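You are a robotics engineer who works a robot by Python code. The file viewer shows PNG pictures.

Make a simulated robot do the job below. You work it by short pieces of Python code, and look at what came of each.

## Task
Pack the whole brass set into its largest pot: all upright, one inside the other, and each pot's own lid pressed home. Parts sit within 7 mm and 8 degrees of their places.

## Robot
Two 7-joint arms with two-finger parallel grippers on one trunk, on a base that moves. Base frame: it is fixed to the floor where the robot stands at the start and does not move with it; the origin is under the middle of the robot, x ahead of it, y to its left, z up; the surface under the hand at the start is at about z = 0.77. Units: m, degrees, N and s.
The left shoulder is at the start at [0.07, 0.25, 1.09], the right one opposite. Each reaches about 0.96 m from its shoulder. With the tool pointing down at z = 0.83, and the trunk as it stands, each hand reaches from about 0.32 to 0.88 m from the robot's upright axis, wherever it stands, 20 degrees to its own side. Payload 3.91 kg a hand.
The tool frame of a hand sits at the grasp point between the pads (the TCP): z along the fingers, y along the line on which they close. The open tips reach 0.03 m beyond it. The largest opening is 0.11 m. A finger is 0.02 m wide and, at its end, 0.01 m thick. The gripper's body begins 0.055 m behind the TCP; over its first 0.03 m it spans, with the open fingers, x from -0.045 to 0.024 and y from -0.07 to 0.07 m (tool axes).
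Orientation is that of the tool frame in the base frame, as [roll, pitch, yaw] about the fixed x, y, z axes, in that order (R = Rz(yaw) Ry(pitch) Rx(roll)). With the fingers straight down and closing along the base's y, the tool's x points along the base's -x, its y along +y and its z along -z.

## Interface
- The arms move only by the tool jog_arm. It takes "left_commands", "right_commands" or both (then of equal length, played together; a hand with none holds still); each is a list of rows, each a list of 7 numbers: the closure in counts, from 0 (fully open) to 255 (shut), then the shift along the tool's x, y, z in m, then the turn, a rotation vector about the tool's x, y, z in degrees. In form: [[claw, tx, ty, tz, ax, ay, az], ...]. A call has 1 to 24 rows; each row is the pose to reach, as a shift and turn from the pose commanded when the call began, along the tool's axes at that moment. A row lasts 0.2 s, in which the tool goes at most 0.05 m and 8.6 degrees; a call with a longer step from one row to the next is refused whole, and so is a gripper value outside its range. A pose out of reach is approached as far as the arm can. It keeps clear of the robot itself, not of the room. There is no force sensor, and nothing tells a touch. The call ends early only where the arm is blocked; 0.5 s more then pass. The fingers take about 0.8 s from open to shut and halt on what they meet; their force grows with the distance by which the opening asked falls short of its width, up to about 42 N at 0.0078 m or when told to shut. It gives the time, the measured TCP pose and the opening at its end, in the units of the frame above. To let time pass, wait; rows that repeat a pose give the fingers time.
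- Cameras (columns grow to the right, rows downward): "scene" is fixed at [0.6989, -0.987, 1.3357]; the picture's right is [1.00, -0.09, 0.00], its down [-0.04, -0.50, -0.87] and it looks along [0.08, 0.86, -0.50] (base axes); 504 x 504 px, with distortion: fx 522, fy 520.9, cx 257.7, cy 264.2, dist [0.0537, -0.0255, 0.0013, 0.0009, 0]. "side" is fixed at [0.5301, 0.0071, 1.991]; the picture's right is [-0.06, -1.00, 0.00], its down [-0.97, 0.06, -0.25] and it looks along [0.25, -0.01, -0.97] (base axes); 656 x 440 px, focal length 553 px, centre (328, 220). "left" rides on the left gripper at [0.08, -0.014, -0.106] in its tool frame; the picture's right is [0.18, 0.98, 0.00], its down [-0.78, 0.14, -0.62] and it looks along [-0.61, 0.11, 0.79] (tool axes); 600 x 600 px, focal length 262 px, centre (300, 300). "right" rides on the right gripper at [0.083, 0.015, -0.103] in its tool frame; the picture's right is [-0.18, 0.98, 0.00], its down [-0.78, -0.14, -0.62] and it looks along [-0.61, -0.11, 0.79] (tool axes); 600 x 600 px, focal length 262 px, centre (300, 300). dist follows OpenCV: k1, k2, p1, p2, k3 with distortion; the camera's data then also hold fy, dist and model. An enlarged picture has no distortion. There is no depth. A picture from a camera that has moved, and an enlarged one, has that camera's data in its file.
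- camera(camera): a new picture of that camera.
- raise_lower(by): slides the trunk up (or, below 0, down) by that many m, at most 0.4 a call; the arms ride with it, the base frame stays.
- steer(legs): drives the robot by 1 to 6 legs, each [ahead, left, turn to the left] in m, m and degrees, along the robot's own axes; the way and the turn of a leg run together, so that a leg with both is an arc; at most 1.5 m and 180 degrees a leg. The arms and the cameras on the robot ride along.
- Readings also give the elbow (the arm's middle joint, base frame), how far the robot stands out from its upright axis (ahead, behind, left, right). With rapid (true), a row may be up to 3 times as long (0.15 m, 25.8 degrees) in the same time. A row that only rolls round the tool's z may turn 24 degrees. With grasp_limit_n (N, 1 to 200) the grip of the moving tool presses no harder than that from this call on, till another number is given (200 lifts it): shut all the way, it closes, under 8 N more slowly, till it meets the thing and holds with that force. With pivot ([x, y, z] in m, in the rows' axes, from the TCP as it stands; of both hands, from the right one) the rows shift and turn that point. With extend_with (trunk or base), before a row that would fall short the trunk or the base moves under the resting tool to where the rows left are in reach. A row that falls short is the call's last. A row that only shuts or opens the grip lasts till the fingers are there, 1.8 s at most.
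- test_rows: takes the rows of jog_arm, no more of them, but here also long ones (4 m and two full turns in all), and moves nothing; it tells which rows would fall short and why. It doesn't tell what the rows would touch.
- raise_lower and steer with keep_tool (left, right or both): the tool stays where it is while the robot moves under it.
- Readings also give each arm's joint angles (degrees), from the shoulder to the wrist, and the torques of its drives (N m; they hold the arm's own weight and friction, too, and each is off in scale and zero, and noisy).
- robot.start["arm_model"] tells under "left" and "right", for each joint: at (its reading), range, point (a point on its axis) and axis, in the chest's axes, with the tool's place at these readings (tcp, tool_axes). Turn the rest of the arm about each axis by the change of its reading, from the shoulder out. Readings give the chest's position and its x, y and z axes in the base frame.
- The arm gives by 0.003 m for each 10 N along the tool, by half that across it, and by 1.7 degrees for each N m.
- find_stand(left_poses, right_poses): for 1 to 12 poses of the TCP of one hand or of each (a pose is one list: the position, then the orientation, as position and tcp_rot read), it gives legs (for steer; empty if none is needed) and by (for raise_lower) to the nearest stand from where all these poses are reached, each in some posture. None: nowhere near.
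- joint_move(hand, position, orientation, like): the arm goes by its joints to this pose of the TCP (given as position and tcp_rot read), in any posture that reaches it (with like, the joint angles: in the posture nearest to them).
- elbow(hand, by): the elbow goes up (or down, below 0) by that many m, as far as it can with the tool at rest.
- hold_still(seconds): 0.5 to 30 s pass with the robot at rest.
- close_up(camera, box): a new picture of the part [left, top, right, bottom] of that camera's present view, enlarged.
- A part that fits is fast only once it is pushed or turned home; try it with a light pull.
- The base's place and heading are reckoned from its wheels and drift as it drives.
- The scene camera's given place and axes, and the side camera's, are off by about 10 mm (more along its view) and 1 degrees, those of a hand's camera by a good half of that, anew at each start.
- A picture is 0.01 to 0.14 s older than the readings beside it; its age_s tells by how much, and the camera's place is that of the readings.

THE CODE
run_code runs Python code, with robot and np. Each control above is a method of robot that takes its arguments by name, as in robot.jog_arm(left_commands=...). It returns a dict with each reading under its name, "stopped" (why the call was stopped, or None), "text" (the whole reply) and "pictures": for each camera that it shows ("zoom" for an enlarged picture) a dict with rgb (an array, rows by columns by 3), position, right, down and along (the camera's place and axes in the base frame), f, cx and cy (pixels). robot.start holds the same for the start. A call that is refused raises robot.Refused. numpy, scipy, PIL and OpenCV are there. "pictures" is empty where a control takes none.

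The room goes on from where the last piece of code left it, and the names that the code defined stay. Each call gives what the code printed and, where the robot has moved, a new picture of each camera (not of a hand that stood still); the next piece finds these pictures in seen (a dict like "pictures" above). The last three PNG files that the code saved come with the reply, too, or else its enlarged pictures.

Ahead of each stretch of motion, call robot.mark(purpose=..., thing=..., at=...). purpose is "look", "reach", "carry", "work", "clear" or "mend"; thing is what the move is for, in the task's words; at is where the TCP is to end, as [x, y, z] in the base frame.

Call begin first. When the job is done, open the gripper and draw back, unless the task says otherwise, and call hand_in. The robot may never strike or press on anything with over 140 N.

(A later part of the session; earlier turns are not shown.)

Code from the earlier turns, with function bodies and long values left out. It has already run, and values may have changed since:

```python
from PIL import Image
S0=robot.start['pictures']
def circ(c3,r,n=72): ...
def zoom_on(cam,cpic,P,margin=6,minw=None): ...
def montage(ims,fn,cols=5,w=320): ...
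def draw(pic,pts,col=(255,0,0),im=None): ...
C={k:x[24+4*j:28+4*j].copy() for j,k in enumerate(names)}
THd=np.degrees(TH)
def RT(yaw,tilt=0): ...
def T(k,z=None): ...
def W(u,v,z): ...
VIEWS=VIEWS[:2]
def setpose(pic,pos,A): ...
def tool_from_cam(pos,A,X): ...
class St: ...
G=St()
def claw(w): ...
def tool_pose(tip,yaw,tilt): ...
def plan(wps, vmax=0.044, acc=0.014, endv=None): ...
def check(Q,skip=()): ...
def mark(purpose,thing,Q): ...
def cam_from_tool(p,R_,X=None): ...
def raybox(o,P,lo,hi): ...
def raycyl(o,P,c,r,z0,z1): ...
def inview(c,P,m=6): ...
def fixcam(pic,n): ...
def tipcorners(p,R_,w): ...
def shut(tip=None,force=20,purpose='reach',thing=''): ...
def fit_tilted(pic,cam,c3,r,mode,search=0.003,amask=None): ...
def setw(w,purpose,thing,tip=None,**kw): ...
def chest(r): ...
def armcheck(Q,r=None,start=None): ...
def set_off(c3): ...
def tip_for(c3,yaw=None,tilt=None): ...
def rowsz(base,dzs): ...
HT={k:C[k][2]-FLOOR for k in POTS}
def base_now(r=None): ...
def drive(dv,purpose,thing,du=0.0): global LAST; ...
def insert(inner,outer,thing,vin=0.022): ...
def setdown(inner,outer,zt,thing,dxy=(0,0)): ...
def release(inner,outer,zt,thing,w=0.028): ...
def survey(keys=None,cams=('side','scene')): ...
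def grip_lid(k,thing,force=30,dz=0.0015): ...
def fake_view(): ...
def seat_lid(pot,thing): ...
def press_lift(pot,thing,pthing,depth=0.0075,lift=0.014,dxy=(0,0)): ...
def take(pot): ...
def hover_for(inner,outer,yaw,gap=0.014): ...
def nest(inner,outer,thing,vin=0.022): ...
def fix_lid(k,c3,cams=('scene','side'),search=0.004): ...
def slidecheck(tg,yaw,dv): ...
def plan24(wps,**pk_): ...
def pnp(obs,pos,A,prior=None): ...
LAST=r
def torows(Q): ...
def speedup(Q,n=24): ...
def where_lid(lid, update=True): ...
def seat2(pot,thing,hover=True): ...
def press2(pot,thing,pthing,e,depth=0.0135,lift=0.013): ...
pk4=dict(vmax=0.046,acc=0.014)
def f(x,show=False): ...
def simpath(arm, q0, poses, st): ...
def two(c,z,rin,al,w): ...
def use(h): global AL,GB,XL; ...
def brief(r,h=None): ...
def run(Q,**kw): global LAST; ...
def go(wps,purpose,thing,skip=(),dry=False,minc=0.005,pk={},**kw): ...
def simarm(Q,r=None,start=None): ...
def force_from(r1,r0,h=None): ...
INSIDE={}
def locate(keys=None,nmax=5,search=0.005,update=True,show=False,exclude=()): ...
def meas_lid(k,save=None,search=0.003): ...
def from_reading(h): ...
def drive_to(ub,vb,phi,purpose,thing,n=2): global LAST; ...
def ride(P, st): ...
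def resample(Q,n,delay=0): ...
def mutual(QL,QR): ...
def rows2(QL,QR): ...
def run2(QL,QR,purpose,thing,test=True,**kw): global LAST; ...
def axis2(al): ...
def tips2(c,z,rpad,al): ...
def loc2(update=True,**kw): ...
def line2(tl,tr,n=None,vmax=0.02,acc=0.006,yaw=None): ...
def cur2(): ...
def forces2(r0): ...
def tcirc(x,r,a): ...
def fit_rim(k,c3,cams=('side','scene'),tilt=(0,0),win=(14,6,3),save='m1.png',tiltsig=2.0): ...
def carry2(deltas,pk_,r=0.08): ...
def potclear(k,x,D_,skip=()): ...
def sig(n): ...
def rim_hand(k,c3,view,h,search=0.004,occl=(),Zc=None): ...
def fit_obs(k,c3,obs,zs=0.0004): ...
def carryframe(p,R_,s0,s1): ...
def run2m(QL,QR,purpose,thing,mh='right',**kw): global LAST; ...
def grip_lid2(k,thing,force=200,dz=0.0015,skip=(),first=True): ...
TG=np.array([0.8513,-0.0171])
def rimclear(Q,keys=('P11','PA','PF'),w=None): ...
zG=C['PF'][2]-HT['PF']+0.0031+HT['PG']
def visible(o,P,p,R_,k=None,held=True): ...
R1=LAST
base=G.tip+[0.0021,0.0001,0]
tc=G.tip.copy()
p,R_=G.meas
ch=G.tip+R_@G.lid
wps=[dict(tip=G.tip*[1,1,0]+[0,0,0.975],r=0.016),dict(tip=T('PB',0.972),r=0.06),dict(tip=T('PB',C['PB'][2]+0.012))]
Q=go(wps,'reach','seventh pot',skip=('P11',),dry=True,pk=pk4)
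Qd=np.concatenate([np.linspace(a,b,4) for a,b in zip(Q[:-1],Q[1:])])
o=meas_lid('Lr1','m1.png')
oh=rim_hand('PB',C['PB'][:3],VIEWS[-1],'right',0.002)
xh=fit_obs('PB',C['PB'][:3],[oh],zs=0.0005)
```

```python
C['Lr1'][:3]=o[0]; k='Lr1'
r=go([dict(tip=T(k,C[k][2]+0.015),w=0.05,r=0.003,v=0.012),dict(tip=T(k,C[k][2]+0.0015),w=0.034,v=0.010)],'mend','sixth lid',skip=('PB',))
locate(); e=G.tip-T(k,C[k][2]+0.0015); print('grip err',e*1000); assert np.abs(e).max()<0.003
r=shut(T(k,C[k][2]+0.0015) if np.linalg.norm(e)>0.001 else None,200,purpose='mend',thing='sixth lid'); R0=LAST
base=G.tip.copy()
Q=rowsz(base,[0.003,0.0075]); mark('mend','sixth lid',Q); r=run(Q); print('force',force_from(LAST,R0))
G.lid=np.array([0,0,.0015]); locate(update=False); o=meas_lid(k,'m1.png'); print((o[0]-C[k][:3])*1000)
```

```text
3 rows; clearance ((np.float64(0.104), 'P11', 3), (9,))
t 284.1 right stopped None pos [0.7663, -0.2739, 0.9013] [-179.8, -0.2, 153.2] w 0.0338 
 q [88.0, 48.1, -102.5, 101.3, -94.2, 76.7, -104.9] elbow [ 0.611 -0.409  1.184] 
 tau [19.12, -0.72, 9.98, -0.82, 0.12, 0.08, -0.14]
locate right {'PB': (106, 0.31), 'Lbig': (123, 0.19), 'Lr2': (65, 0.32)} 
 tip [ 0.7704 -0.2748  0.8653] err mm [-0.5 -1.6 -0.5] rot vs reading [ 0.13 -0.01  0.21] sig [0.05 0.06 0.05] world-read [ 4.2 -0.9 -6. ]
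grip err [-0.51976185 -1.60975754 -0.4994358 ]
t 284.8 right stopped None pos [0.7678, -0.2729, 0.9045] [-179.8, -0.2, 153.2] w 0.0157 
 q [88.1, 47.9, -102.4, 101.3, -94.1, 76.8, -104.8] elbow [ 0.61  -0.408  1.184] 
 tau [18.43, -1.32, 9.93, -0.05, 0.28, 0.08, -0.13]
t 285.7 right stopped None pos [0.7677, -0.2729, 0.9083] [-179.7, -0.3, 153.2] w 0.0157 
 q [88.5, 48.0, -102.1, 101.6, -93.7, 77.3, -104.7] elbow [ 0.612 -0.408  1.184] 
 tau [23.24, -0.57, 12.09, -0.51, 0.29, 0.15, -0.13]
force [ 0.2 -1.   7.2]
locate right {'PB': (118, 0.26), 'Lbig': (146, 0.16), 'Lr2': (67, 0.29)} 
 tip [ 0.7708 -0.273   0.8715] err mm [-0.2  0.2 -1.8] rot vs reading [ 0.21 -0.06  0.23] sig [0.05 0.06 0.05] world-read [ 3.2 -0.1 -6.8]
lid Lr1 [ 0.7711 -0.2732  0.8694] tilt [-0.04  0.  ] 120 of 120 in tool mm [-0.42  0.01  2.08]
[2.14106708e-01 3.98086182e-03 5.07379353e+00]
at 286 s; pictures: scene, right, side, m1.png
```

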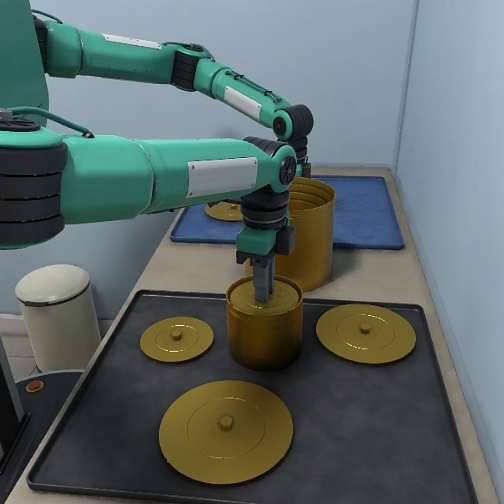

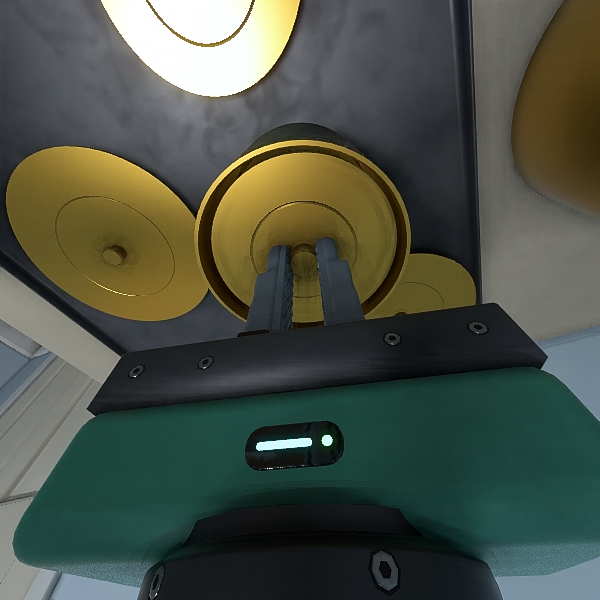

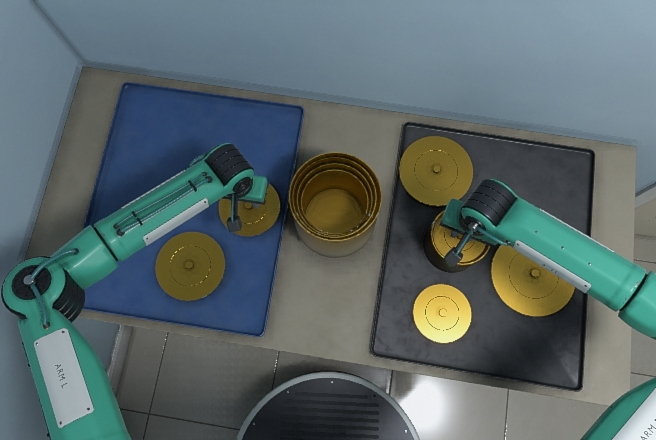

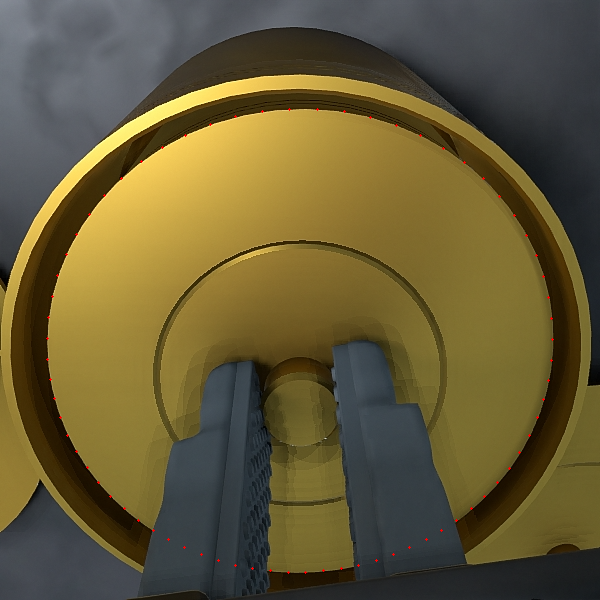

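```python
b2=base+[-0.0001,-0.0012,0]
Q=rowsz(b2,[0.003,-0.0008]); mark('mend','sixth pot',Q); r=run(Q); print('force',force_from(LAST,R0))
r=setw(0.088,'reach','seventh pot')
locate(); set_off(np.r_[C['PB'][:2],C['Lr1'][2]]); o=meas_lid('Lr1','m1.png'); print('lid-PB',(o[0]-C['PB'][:3])*1000,'tip-PB',(G.tip-C['PB'][:3])*1000)
```

```text
t 286.4 right stopped None pos [0.7676, -0.273, 0.9042] [-179.8, -0.3, 153.2] w 0.0157 
 q [88.0, 48.0, -102.2, 101.3, -94.0, 76.9, -104.9] elbow [ 0.608 -0.407  1.179] 
 tau [21.31, -0.64, 11.71, -0.68, 0.04, -0.03, -0.17]
force [ 1.4 -0.5  4.4]
t 287.1 right stopped None pos [0.7686, -0.2744, 0.9031] [-179.8, -0.3, 153.2] w 0.0879 
 q [87.9, 48.1, -102.2, 101.2, -94.0, 76.8, -105.0] elbow [ 0.609 -0.409  1.184] 
 tau [18.46, -0.49, 9.17, -1.2, 0.32, 0.26, -0.13]
locate right {'PB': (77, 0.29), 'Lr2': (65, 0.21), 'Lbig': (97, 0.19)} 
 tip [ 0.7705 -0.2746  0.866 ] err mm [-0.3 -0.2  1. ] rot vs reading [ 0.19 -0.04  0.2 ] sig [0.05 0.06 0.07] world-read [ 2.  -0.2 -7.1]
lid Lr1 [ 0.7712 -0.274   0.8643] tilt [-0.06 -0.04] 90 of 90 in tool mm [-0.42  0.79  1.72]
lid-PB [  0.17921009   0.40065821 -12.43602453] tip-PB [ -0.54120574  -0.12044463 -10.70858689]
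at 287 s; pictures: scene, right, side, m1.png
```

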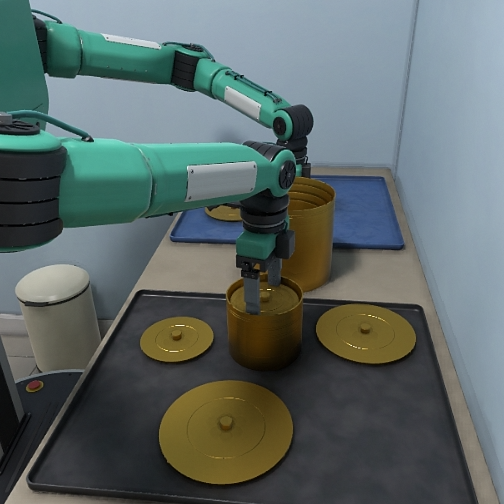

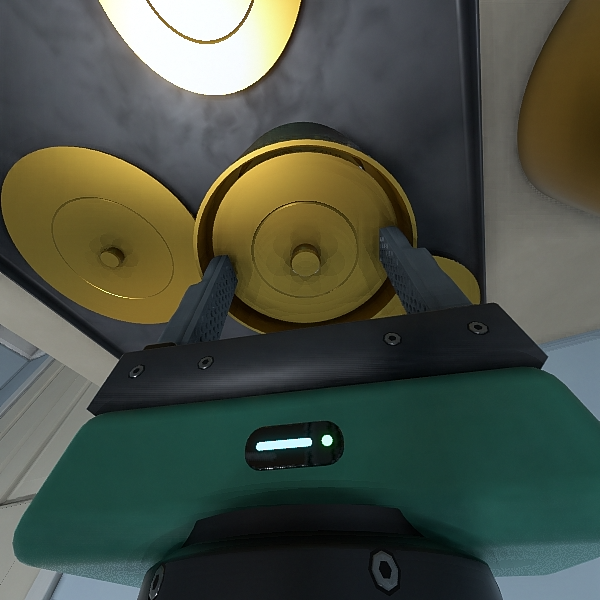

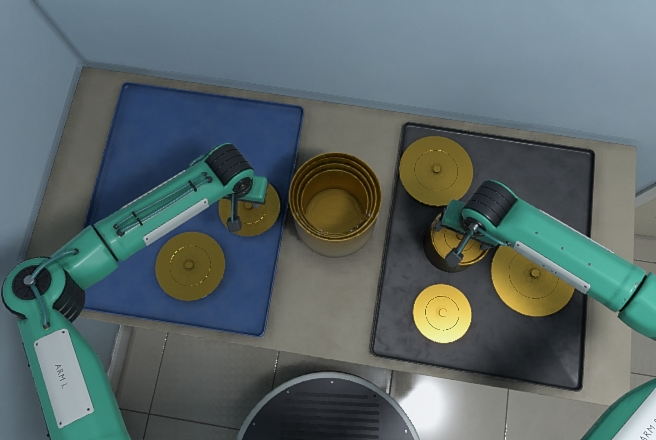

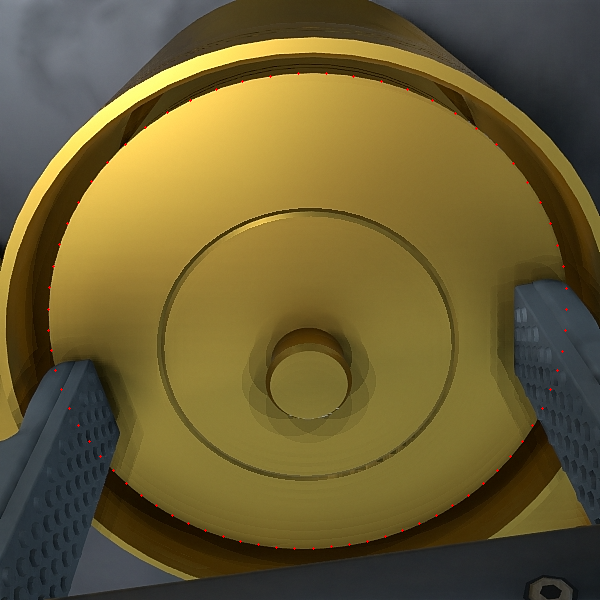

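```python
r=setw(0.11,'reach','seventh pot'); R0=LAST
locate(exclude=('PB',),update=True); 
oh=rim_hand('PB',C['PB'][:3],VIEWS[-1],'right',0.002); xh=fit_obs('PB',C['PB'][:3],[oh],zs=0.002); set_off(xh); print('rim in tool',G.lid*1000); offB=G.lid.copy()
t=G.tip; ax=RT(G.yaw+THd,0)[:,1]; s=1 if ax[1]<0 else -1
z=zoom_on('scene',fixcam(S0['scene'],'scene'),circ(t+s*ax*0.055+[0,0,.015],0.02)); Image.fromarray(z['rgb']).resize((800,800)).save('m1.png')
```

```text
t 292.3 right stopped None pos [0.7686, -0.2742, 0.903] [-179.8, -0.2, 153.2] w 0.1006 
 q [87.9, 48.1, -102.2, 101.3, -94.2, 76.8, -104.9] elbow [ 0.609 -0.409  1.184] 
 tau [19.11, -0.4, 9.53, -0.98, 0.11, 0.06, -0.07]
locate right {'Lr2': (65, 0.35), 'Lbig': (95, 0.2)} 
 tip [ 0.7706 -0.2744  0.8659] err mm [ 0.1  0.2 -0.1] rot vs reading [ 0.18 -0.04  0.2 ] sig [0.25 0.27 0.25] world-read [ 2.1 -0.2 -7.1]
PB [ 0.7711 -0.2746  0.8767] sig mm [0.01 0.02 0.07] [(77, 77, 0.28)]
rim in tool [ -0.48008636   0.02958747 -10.73575832]
at 295 s; pictures: scene, right, side, m1.png
```

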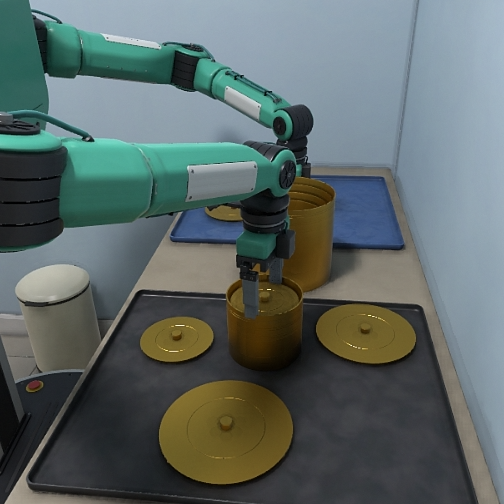

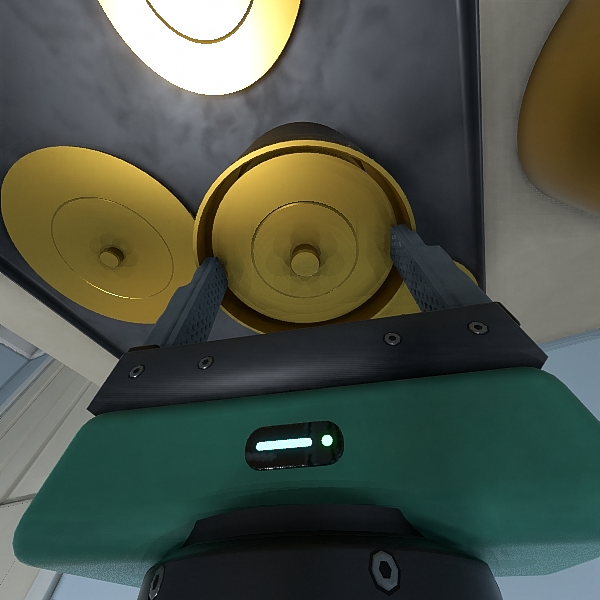

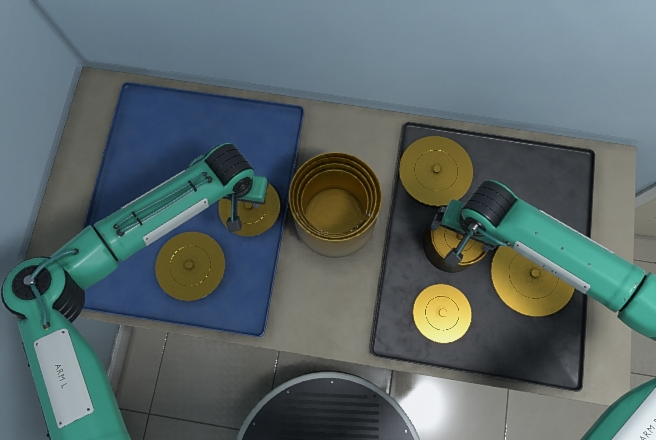

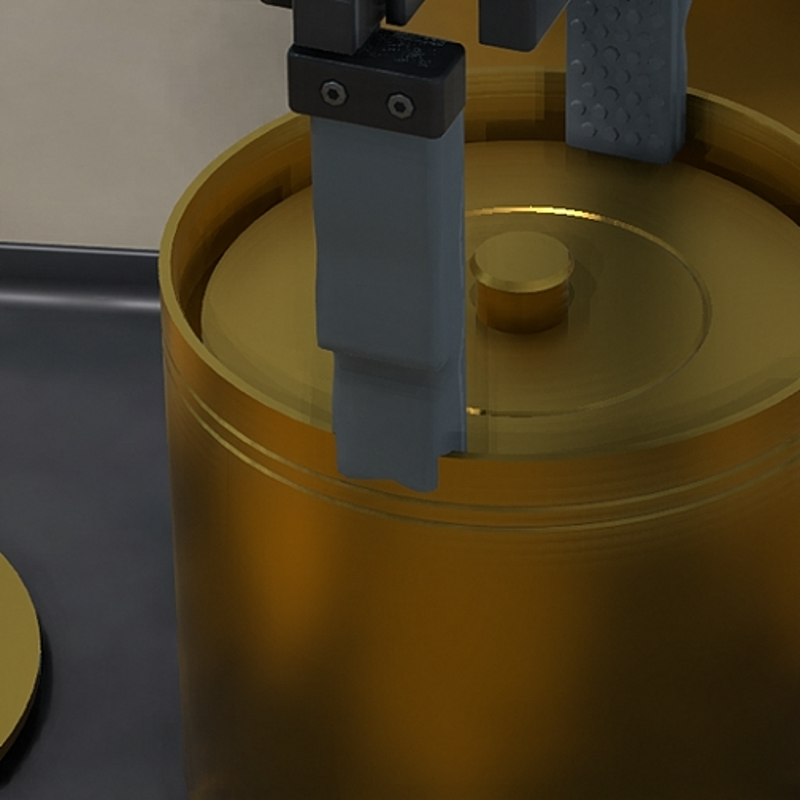

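```python
rr=robot.camera(camera='right'); print(rr['text'][:600]); print([k for k in rr if 'width' in k],rr.get('right_width'))
v=VIEWS[-1]; cp=setpose(S0['right'],v['pos'],v['A']); ims=[]
for s in (1,-1):
    z=zoom_on('right',cp,circ(t+s*ax*0.056+[0,0,.010],0.016)); ims.append(np.clip((z['rgb']/255.)**0.6*255,0,255).astype('u1'))
for s in (1,-1):
    z=zoom_on('side',fixcam(S0['side'],'side'),circ(t+s*ax*0.056+[0,0,.010],0.016)); ims.append(z['rgb'])
montage(ims,'m1.png',cols=2,w=650)
```

```text
taken
[] None
at 299 s; pictures: m1.png
```

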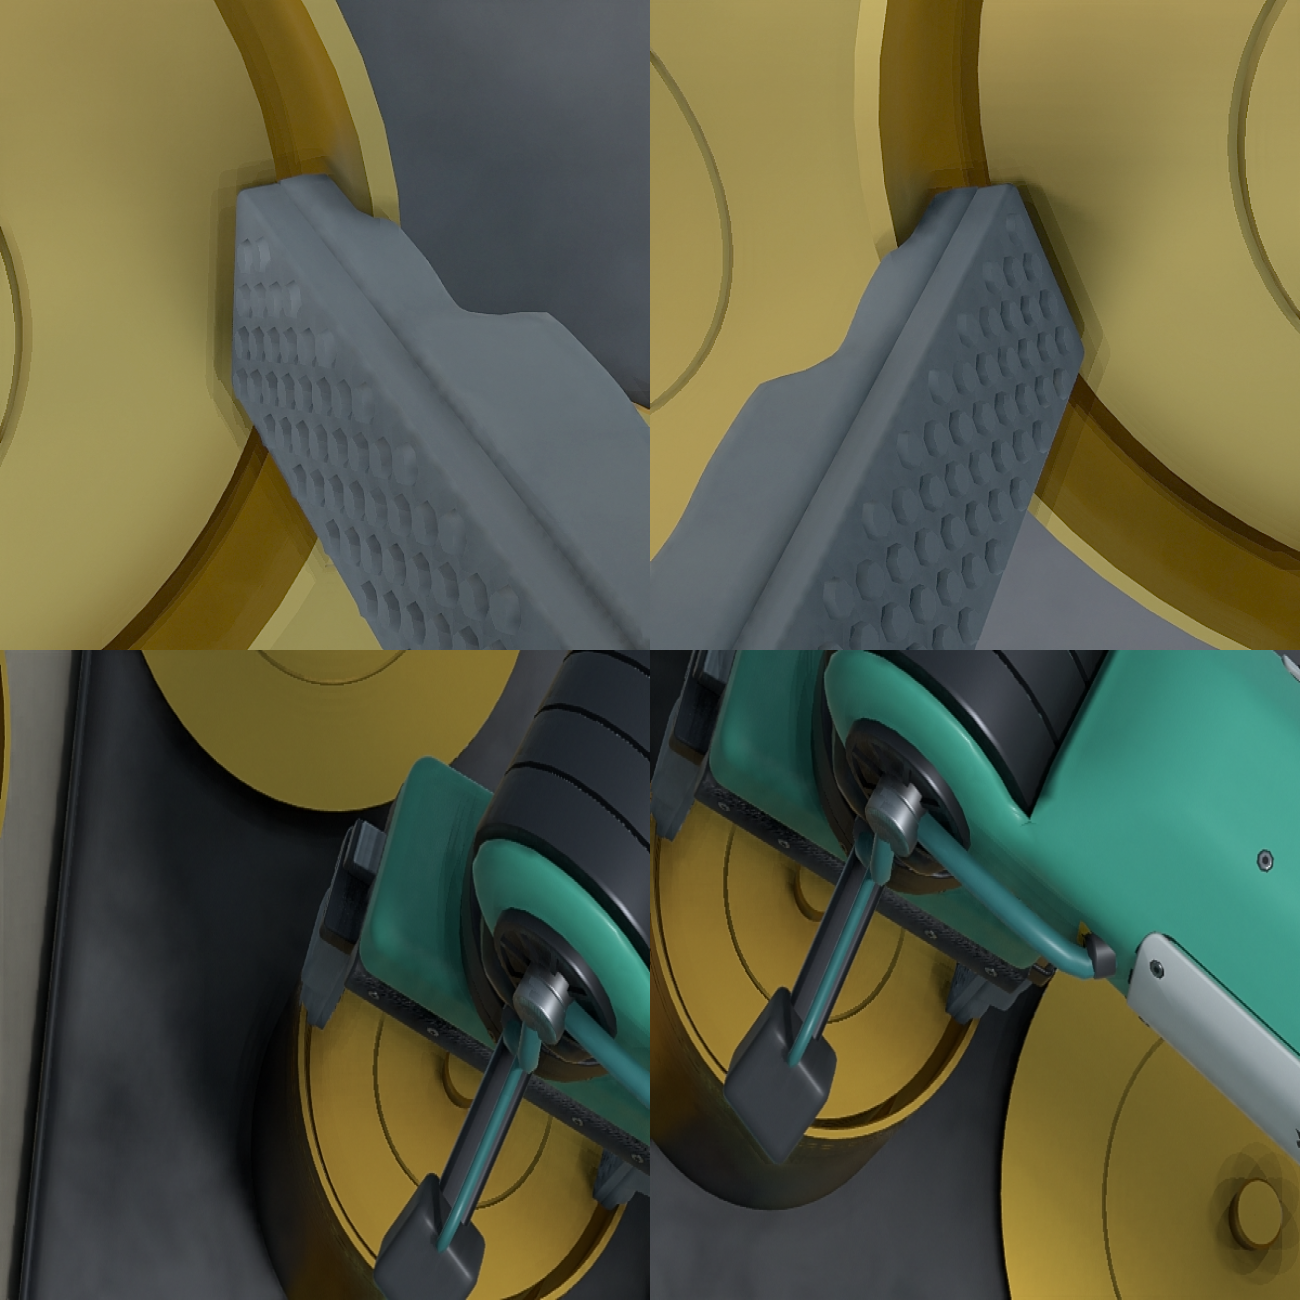

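```python
base=G.tip.copy()
Q=rowsz(base,[-0.005,-0.0105]); mark('work','seventh pot',Q); r=run(Q); print('force',force_from(LAST,R0))
tc=G.tip.copy(); G.tip=base.copy()
locate(exclude=('PB',),update=False); 
oh=rim_hand('PB',C['PB'][:3],VIEWS[-1],'right',0.002); xh=fit_obs('PB',C['PB'][:3],[oh],zs=0.002); set_off(xh); print('slip',(G.lid-offB)*1000); G.tip=tc
Image.fromarray(draw(oh[0],oh[2])).save('m1.png')
```

```text
t 300.5 right stopped None pos [0.7686, -0.2741, 0.903] [-179.8, -0.1, 153.2] w 0.1006 
 q [87.6, 47.9, -102.1, 100.9, -94.3, 76.8, -105.1] elbow [ 0.612 -0.408  1.181] 
 tau [7.23, -2.84, 2.7, 0.03, 0.63, -0.72, -0.18]
force [ -0.6   4.7 -21.5]
locate right {'Lr2': (65, 0.24), 'Lbig': (93, 0.24)} 
 tip [ 0.7706 -0.2742  0.8658] err mm [-0.   0.2 -0.1] rot vs reading [ 0.14 -0.06  0.21] sig [0.26 0.27 0.26] world-read [ 2.1 -0.1 -7.2]
PB [ 0.771  -0.2745  0.8766] sig mm [0.01 0.02 0.07] [(76, 76, 0.38)]
slip [-0.01966038 -0.14991832 -0.08172447]
at 303 s; pictures: scene, side, m1.png
```

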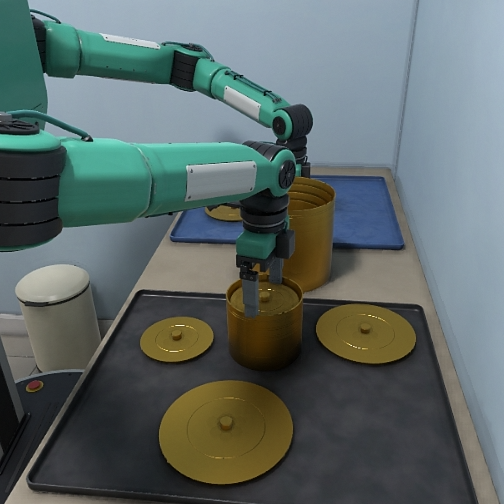

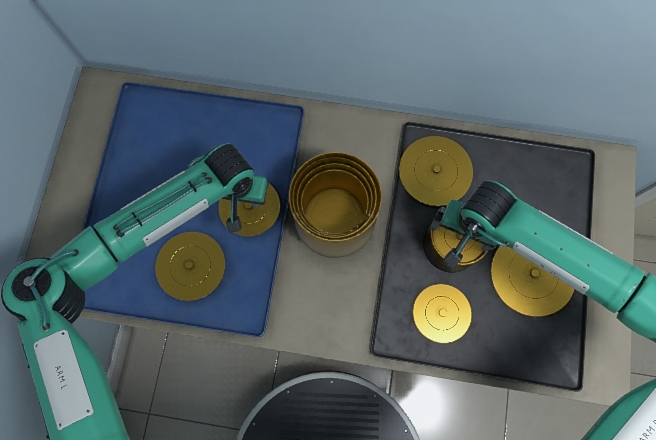

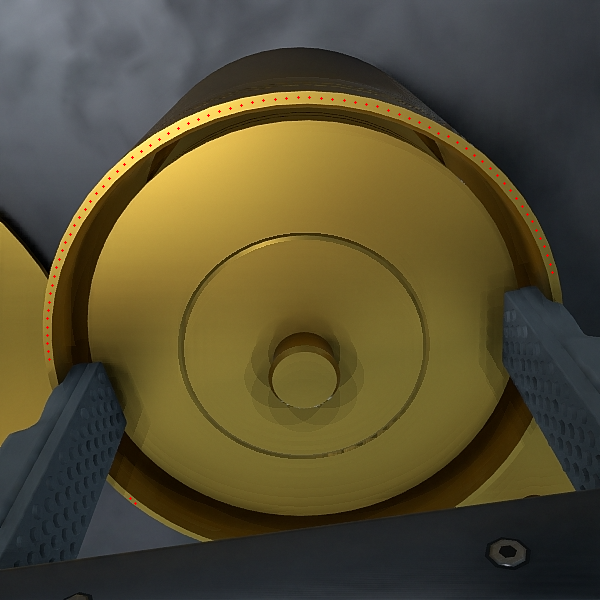

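```python
Q=rowsz(base,[-0.003,0.003,0.009,0.016]); mark('carry','seventh pot',Q); r=run(Q); print('force',force_from(LAST,R0))
locate(exclude=('PB',),update=True); p,R_=G.meas; ch=G.tip+R_@G.lid
oh=rim_hand('PB',ch,VIEWS[-1],'right',0.002); xh=fit_obs('PB',ch,[oh],zs=0.002); set_off(xh); print('slip',(G.lid-offB)*1000)
x,b=fit_rim('PB',xh,win=(6,4,3),tiltsig=1.0)
```

```text
t 304.9 right stopped None pos [0.7672, -0.2745, 0.9153] [-179.8, -0.2, 153.2] w 0.1006 
 q [88.7, 48.6, -101.3, 102.1, -93.6, 78.2, -104.8] elbow [ 0.606 -0.412  1.183] 
 tau [23.61, -0.99, 13.5, -0.89, 0.32, 0.04, -0.2]
force [-0.4  0.6 10. ]
locate right {'Lbig': (115, 0.22), 'Lr2': (68, 0.23)} 
 tip [ 0.7701 -0.2746  0.8786] err mm [-0.5 -0.3 -3.3] rot vs reading [ 0.23 -0.    0.15] sig [0.24 0.26 0.24] world-read [ 3.  -0.2 -6.7]
PB [ 0.7706 -0.2749  0.8895] sig mm [0.01 0.02 0.09] [(77, 77, 0.4)]
slip [-0.02865713 -0.00428304 -0.13749319]
rim PB [ 0.7705 -0.2748  0.8888] tilt [ 0.32 -0.03] bottom [ 0.7699 -0.2747  0.7793] [('side', 95), ('scene', 153)]
at 308 s; pictures: scene, right, side, m1.png
```

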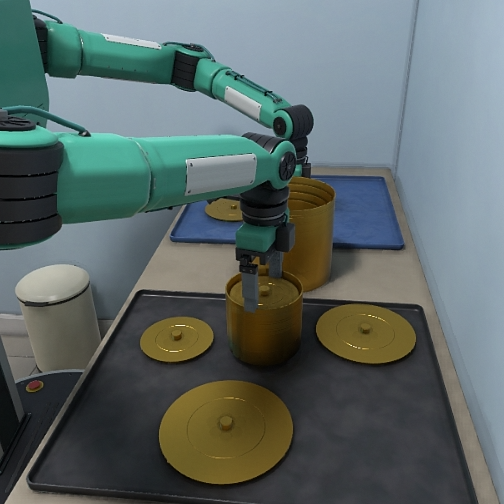

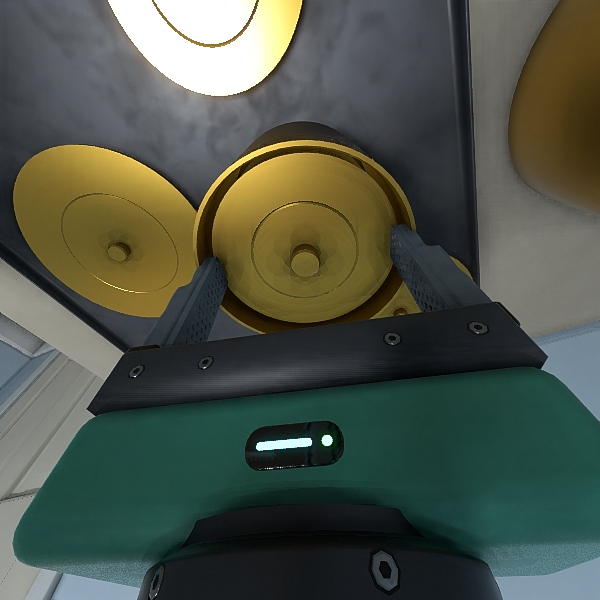

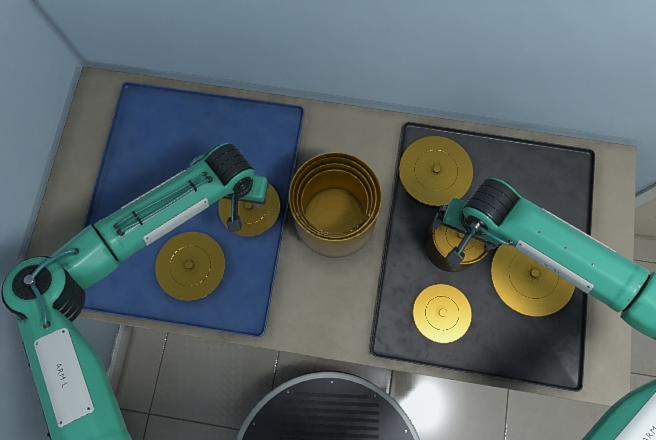

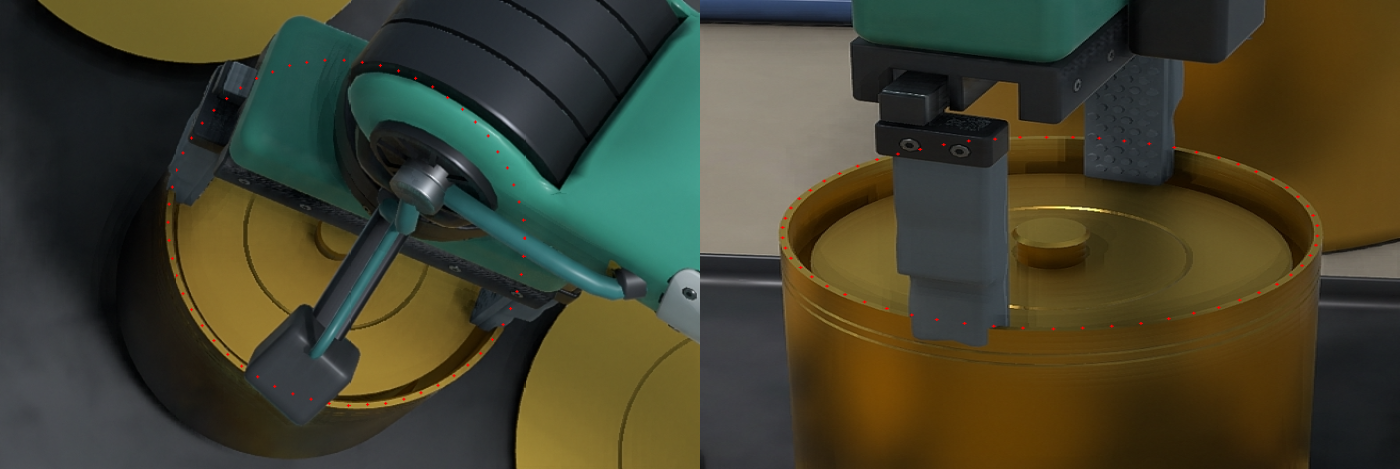

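```python
G.pots.remove('PB'); G.static.remove('PB'); G.held=(C['PB'][3]+0.002,HT['PB']+G.lid[2]+0.001)
TG=np.array([0.8511,-0.0171]); ztop=C['P11'][2]+0.018+HT['PB']
wps=[dict(tip=tip_for(np.r_[xh[:2],ztop+0.003]),r=0.09),dict(tip=tip_for(np.r_[TG,ztop]))]
pkh=dict(vmax=0.03,acc=0.007)
Q=go(wps,'carry','seventh pot',dry=True,pk=pkh); assert check(Q)[1][0]>0.014 and len(Q)<=24
r=go(wps,'carry','seventh pot',pk=pkh)
locate(update=True); p,R_=G.meas; ch=G.tip+R_@G.lid
oh=rim_hand('PB',ch,VIEWS[-1],'right',0.003); xh=fit_obs('PB',ch,[oh],zs=0.002); set_off(xh); print('slip',(G.lid-offB)*1000)
x,b=fit_rim('PB',xh,win=(8,5,3),tiltsig=1.0)
print('rim-target',(x[:2]-TG)*1000,'bottom-target',(b[:2]-TG)*1000,'bottom above rim',(b[2]-C['P11'][2])*1000)
```

```text
18 rows; clearance ((np.float64(0.1006), 'P11', 3), (np.float64(0.017), 'P11', 18))
18 rows; clearance ((np.float64(0.1006), 'P11', 3), (np.float64(0.017), 'P11', 18))
t 314.6 right stopped None pos [0.8468, -0.0134, 1.0963] [-179.8, -0.2, 153.2] w 0.1006 
 q [102.2, 12.4, -93.9, 77.3, -78.2, 91.4, -94.1] elbow [ 0.69  -0.181  1.278] 
 tau [27.84, 0.51, 12.4, -4.71, 0.15, 0.15, -0.23]
locate right {'P11': (72, 0.43), 'PA': (59, 0.26), 'Le': (95, 0.45), 'Lr2': (180, 0.28), 'PF': (52, 0.27)} 
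 tip [ 0.8518 -0.0144  1.0597] err mm [ 1.1  2.5 -1.9] rot vs reading [0.09 0.02 0.21] sig [0.05 0.06 0.09] world-read [ 5.1 -1.  -6.6]
PB [ 0.8523 -0.0147  1.0706] sig mm [0.01 0.03 0.12] [(74, 76, 0.58)]
slip [-0.12230652 -0.08259133 -0.11799747]
rim PB [ 0.8524 -0.0148  1.0708] tilt [ 0.3  -0.04] bottom [ 0.8519 -0.0147  0.9613] [('side', 86), ('scene', 106)]
rim-target [1.32447247 2.29607468] bottom-target [0.75038001 2.38135607] bottom above rim 16.344340312834937
at 320 s; pictures: scene, right, side, m1.png
```

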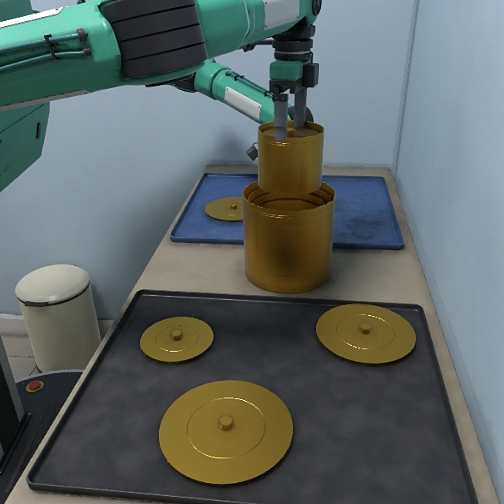

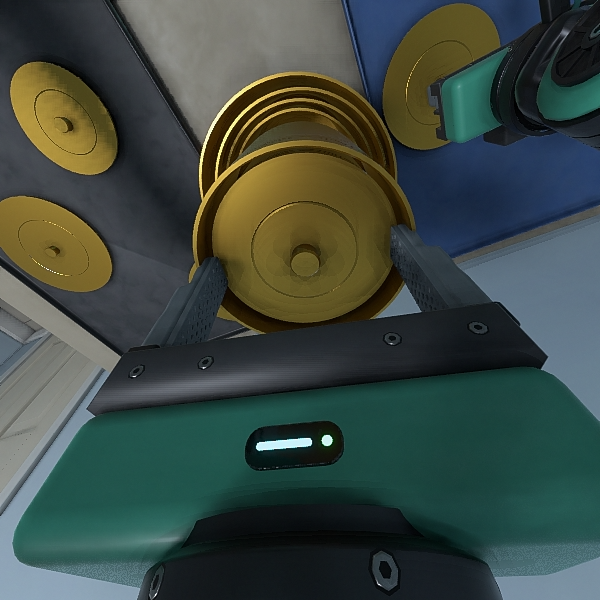

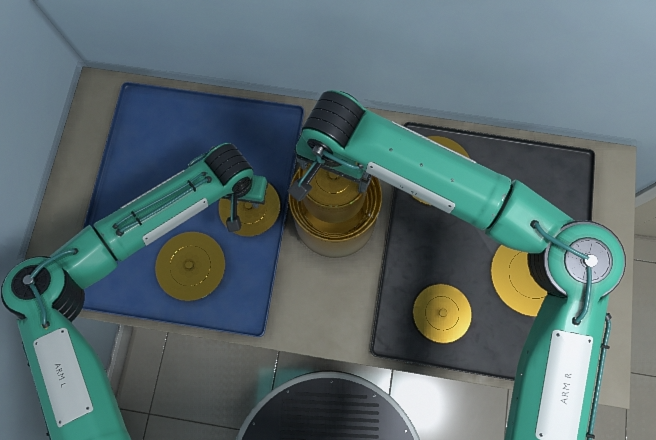

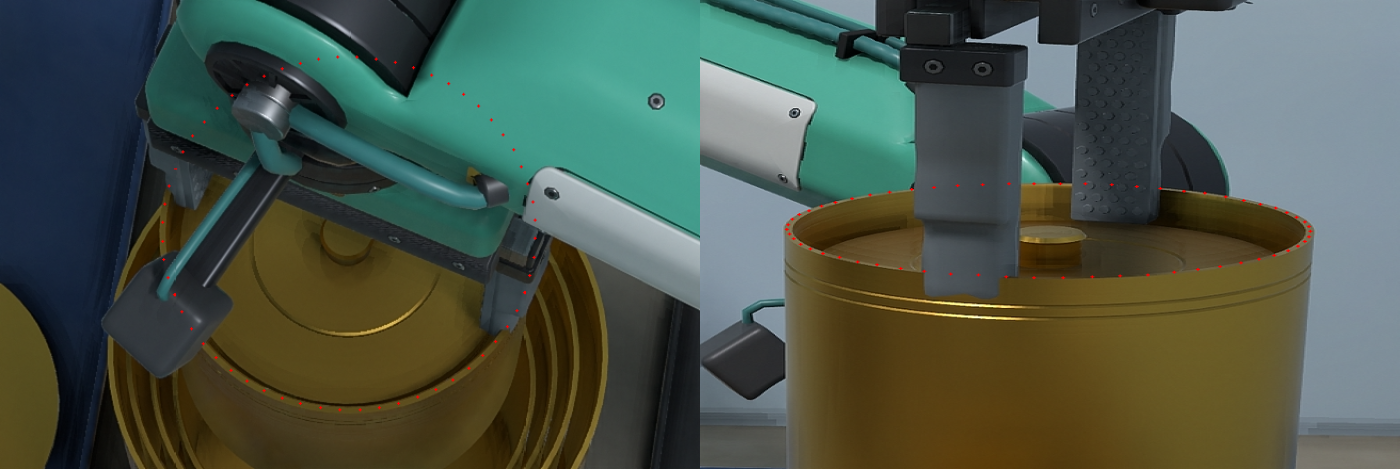

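```python
zB=C['PG'][2]-HT['PG']+0.0031+HT['PB']; print(zB)
dd=np.r_[TG-0.5*(x[:2]+b[:2])+[0.001,0.0002],zB+0.007-x[2]]
wps=[dict(tip=G.tip+np.r_[dd[:2],-0.014],r=0.004),dict(tip=G.tip+dd)]
r=go(wps,'carry','seventh pot',skip=('P11',),pk=dict(vmax=0.023,acc=0.007))
G.held=None; locate(update=True,search=0.004); p,R_=G.meas; ch=G.tip+R_@G.lid
oh=rim_hand('PB',ch,VIEWS[-1],'right',0.002,occl=('P11','PA','PF','PG')); xh=fit_obs('PB',ch,[oh],zs=0.0005); print('rim-target',(xh-np.r_[TG,zB])*1000)
Image.fromarray(draw(oh[0],oh[2])).save('m1.png'); R1=LAST
```

```text
0.8853986112416597
11 rows; clearance ((np.float64(0.2292), 'back', 11), (np.float64(0.2241), 'back', 11))
t 324.8 right stopped None pos [0.8452, -0.0153, 0.9186] [-179.7, -0.2, 153.2] w 0.1006 
 q [89.5, 12.0, -101.8, 78.1, -88.1, 78.2, -92.9] elbow [ 0.694 -0.177  1.188] 
 tau [28.95, -1.16, 12.57, -1.54, 0.28, 0.13, -0.15]
locate right {'PA': (68, 2.32), 'P11': (46, 0.71), 'PF': (75, 0.54), 'PG': (78, 0.43), 'Lbig': (49, 0.19)} 
 tip [ 0.8504 -0.0159  0.8825] err mm [-1.3  0.6  1.1] rot vs reading [ 0.22 -0.13  0.22] sig [0.04 0.1  0.05] world-read [ 5.3 -0.7 -6.1]
PB [ 0.851  -0.0163  0.8931] sig mm [0.01 0.03 0.12] [(76, 76, 0.46)]
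rim-target [-0.10822379  0.8436584   7.6608929 ]
at 329 s; pictures: scene, right, side, m1.png
```

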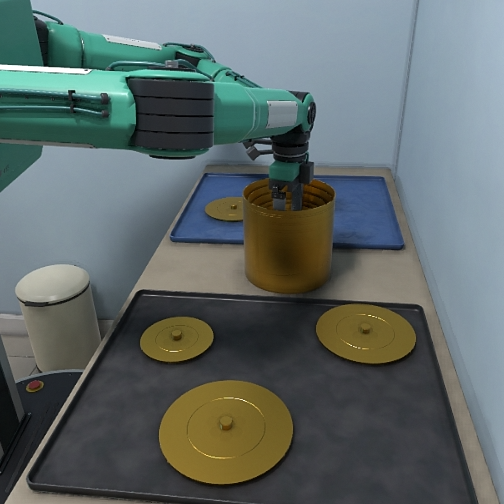

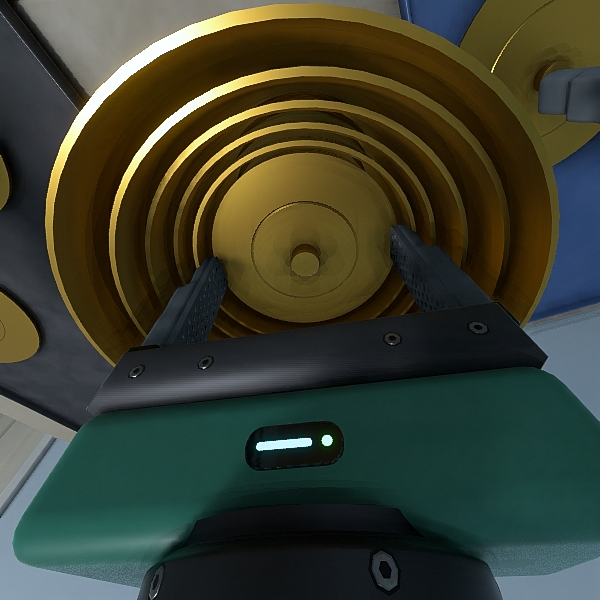

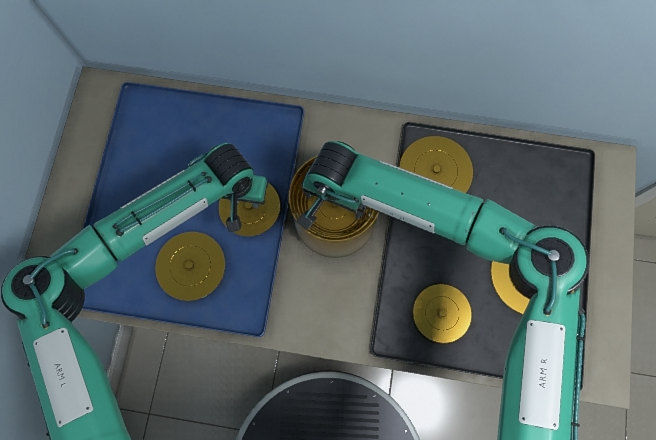

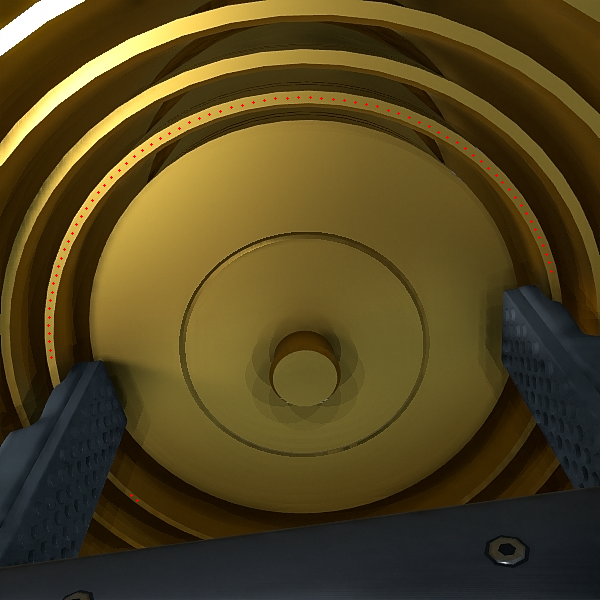

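```python
base=G.tip+[0.0003,-0.0006,0]
Q=rowsz(base,[-0.004,-0.008,-0.0118]); mark('carry','seventh pot',Q); r=run(Q)
f=force_from(LAST,R1); print('force change',f,'dz',LAST['right_position'][2]-R1['right_position'][2])
assert f[2]<-4
r=setw(0.08,'clear','seventh pot')
G.tip=G.tip+[0,0,0.003]; locate(update=True,search=0.003,exclude=('PA',))
ims=[]
for k,c3,oc in (('PA',C['PA'][:3],('P11',)),('PB',np.r_[TG,zB],('P11','PA','PF','PG'))):
    oh=rim_hand(k,c3,VIEWS[-1],'right',0.002,occl=oc); xh=fit_obs(k,c3,[oh],zs=0.0005); ims.append(draw(oh[0],oh[2]))
set_off(np.r_[xh[:2],zB-0.0124]); o=meas_lid('Lr1'); print('Lr1-PB',(o[0]-xh)*1000)
montage(ims,'m1.png',cols=2,w=650)
```

```text
t 330.9 right stopped None pos [0.8453, -0.0161, 0.9105] [180.0, 0.0, 153.1] w 0.1006 
 q [88.9, 11.9, -102.2, 77.7, -88.7, 77.5, -93.0] elbow [ 0.698 -0.174  1.181] 
 tau [24.46, -1.46, 9.54, -1.83, 0.46, 0.17, -0.18]
force change [-0.3 -0.  -8. ] dz -0.008099999999999996
t 332.4 right stopped None pos [0.8459, -0.0188, 0.9093] [-179.9, 0.0, 153.1] w 0.0797 
 q [88.8, 12.1, -102.2, 77.7, -88.7, 77.5, -93.1] elbow [ 0.695 -0.178  1.182] 
 tau [24.08, -0.21, 9.16, -1.11, 0.26, 0.11, -0.14]
locate right {'P11': (44, 0.37), 'PF': (87, 0.5), 'PG': (82, 0.5), 'Lbig': (44, 0.16)} 
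 tip [ 0.8506 -0.0177  0.8729] err mm [-0.1 -1.2 -0.7] rot vs reading [0.1  0.07 0.31] sig [0.05 0.12 0.03] world-read [ 4.8  1.1 -6.4]
PA [ 0.8528 -0.0161  0.9298] sig mm [0.02 0.02 0.04] [(66, 82, 0.33)]
PB [ 0.8511 -0.0166  0.8845] sig mm [0.01 0.02 0.07] [(82, 82, 0.46)]
lid Lr1 [ 0.8513 -0.0161  0.8723] tilt [-0.11 -0.03] 87 of 87 in tool mm [0.18 1.77 0.68]
Lr1-PB [  0.1693588    0.47560291 -12.28710108]
at 332 s; pictures: scene, right, side, m1.png
```

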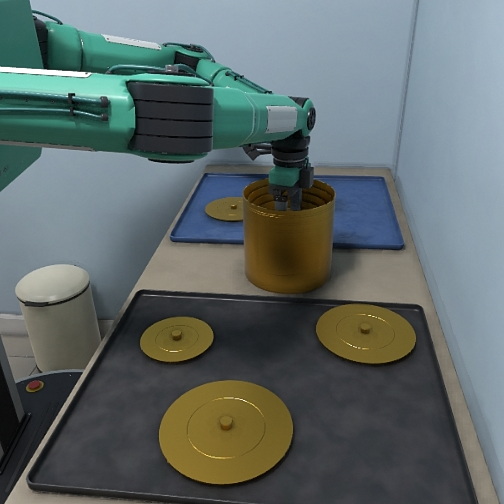

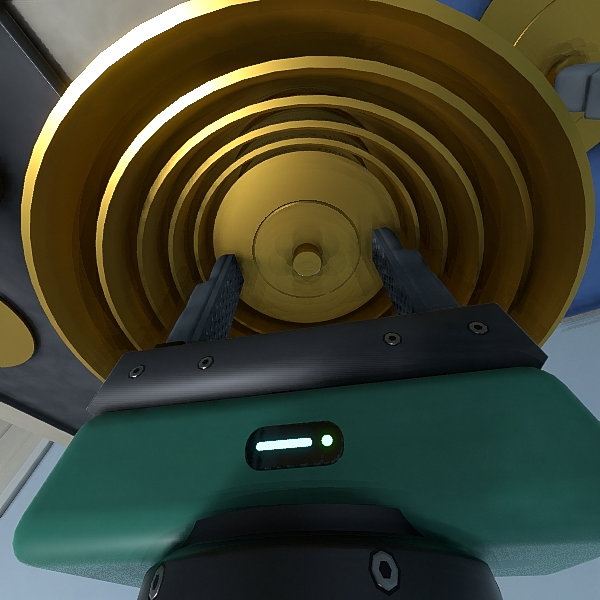

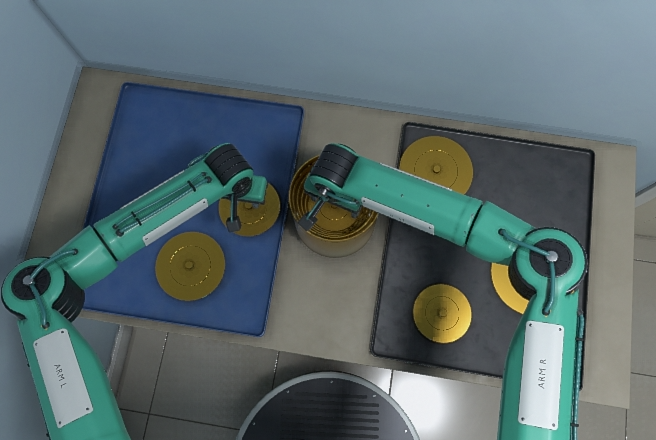

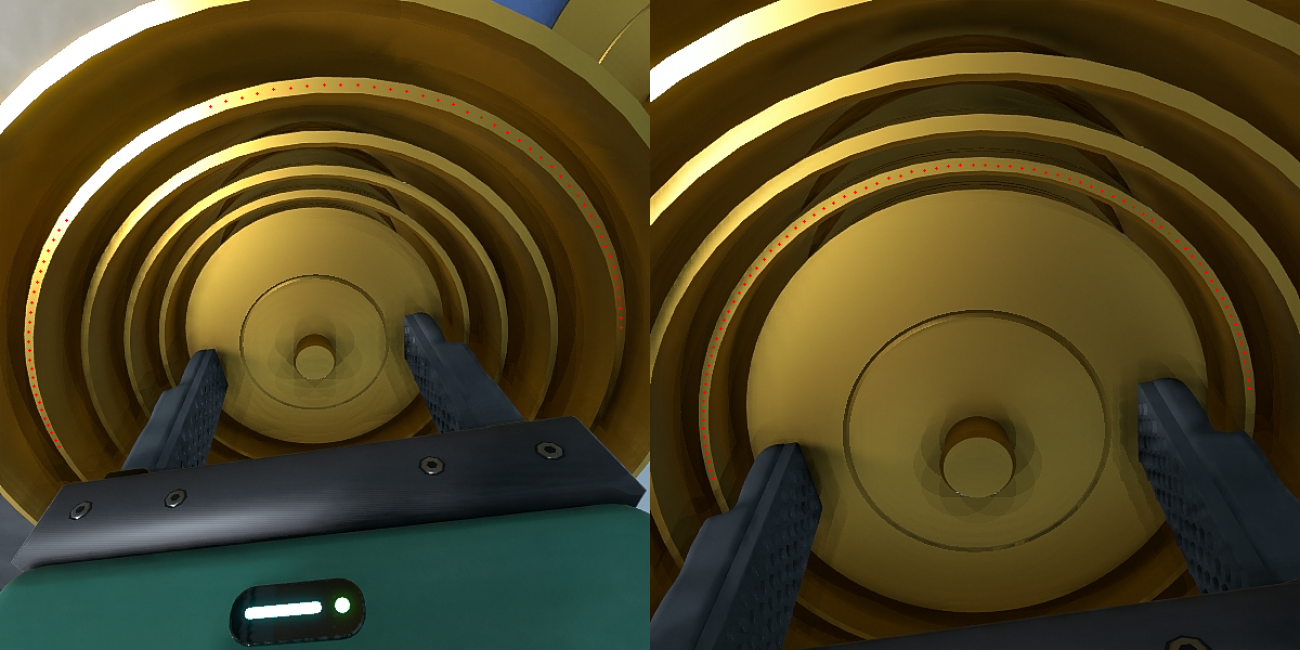

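```python
C['PB'][:3]=xh; C['Lr1'][:3]=o[0]; INSIDE['PB']=['P11','PA','PF','PG']; G.static.append('PB')
wps=[dict(tip=G.tip*[1,1,0]+[0,0,0.975],w=0.05,r=0.016),dict(tip=W(.70,-.03,0.968),w=0.034,r=0.07),dict(tip=T('Lr2',0.85),r=0.04),dict(tip=T('Lr2',C['Lr2'][2]+0.028))]
Q=go(wps,'reach','seventh lid',skip=('P11',),dry=True,pk=pk4); armcheck(Q)
Qd=np.concatenate([np.linspace(a,b,4) for a,b in zip(Q[:-1],Q[1:])]); rc=rimclear(Qd,('P11','PA','PF','PG','PB')); print(rc); assert rc[0]>0.006
r=go(wps,'reach','seventh lid',skip=('P11',),pk=pk4)
locate(search=0.007)
Image.fromarray(np.zeros((8,8,3),np.uint8)).save('m0.png')
```

```text
18 rows; clearance ((np.float64(0.23), 'back', 3), (9,))
arm clearance (0.107, 'P11', 0, 3) end q [  84.   54. -112.  125. -109.   70.  -84.] elbow [ 0.582 -0.439  1.154] limit margins [71. 35. 35. 17. 55. 30. 79.]
(0.0116, 'PB')
18 rows; clearance ((np.float64(0.23), 'back', 3), (9,))
t 337.1 right stopped None pos [0.6185, -0.2401, 0.8395] [-179.8, 0.1, 153.2] w 0.0349 
 q [84.9, 54.3, -112.3, 124.9, -108.7, 70.6, -84.2] elbow [ 0.578 -0.444  1.165] 
 tau [14.62, -0.15, 8.24, 2.1, 0.27, 0.16, -0.13]
locate right {'Lr2': (124, 0.15)} 
 tip [ 0.6216 -0.2396  0.8034] err mm [ 0.2 -1.3  1. ] rot vs reading [ 0.    0.03 -0.  ] sig [0.3  0.28 0.07] world-read [ 3.2  0.6 -6.1]
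at 337 s; pictures: scene, right, side, m0.png
```

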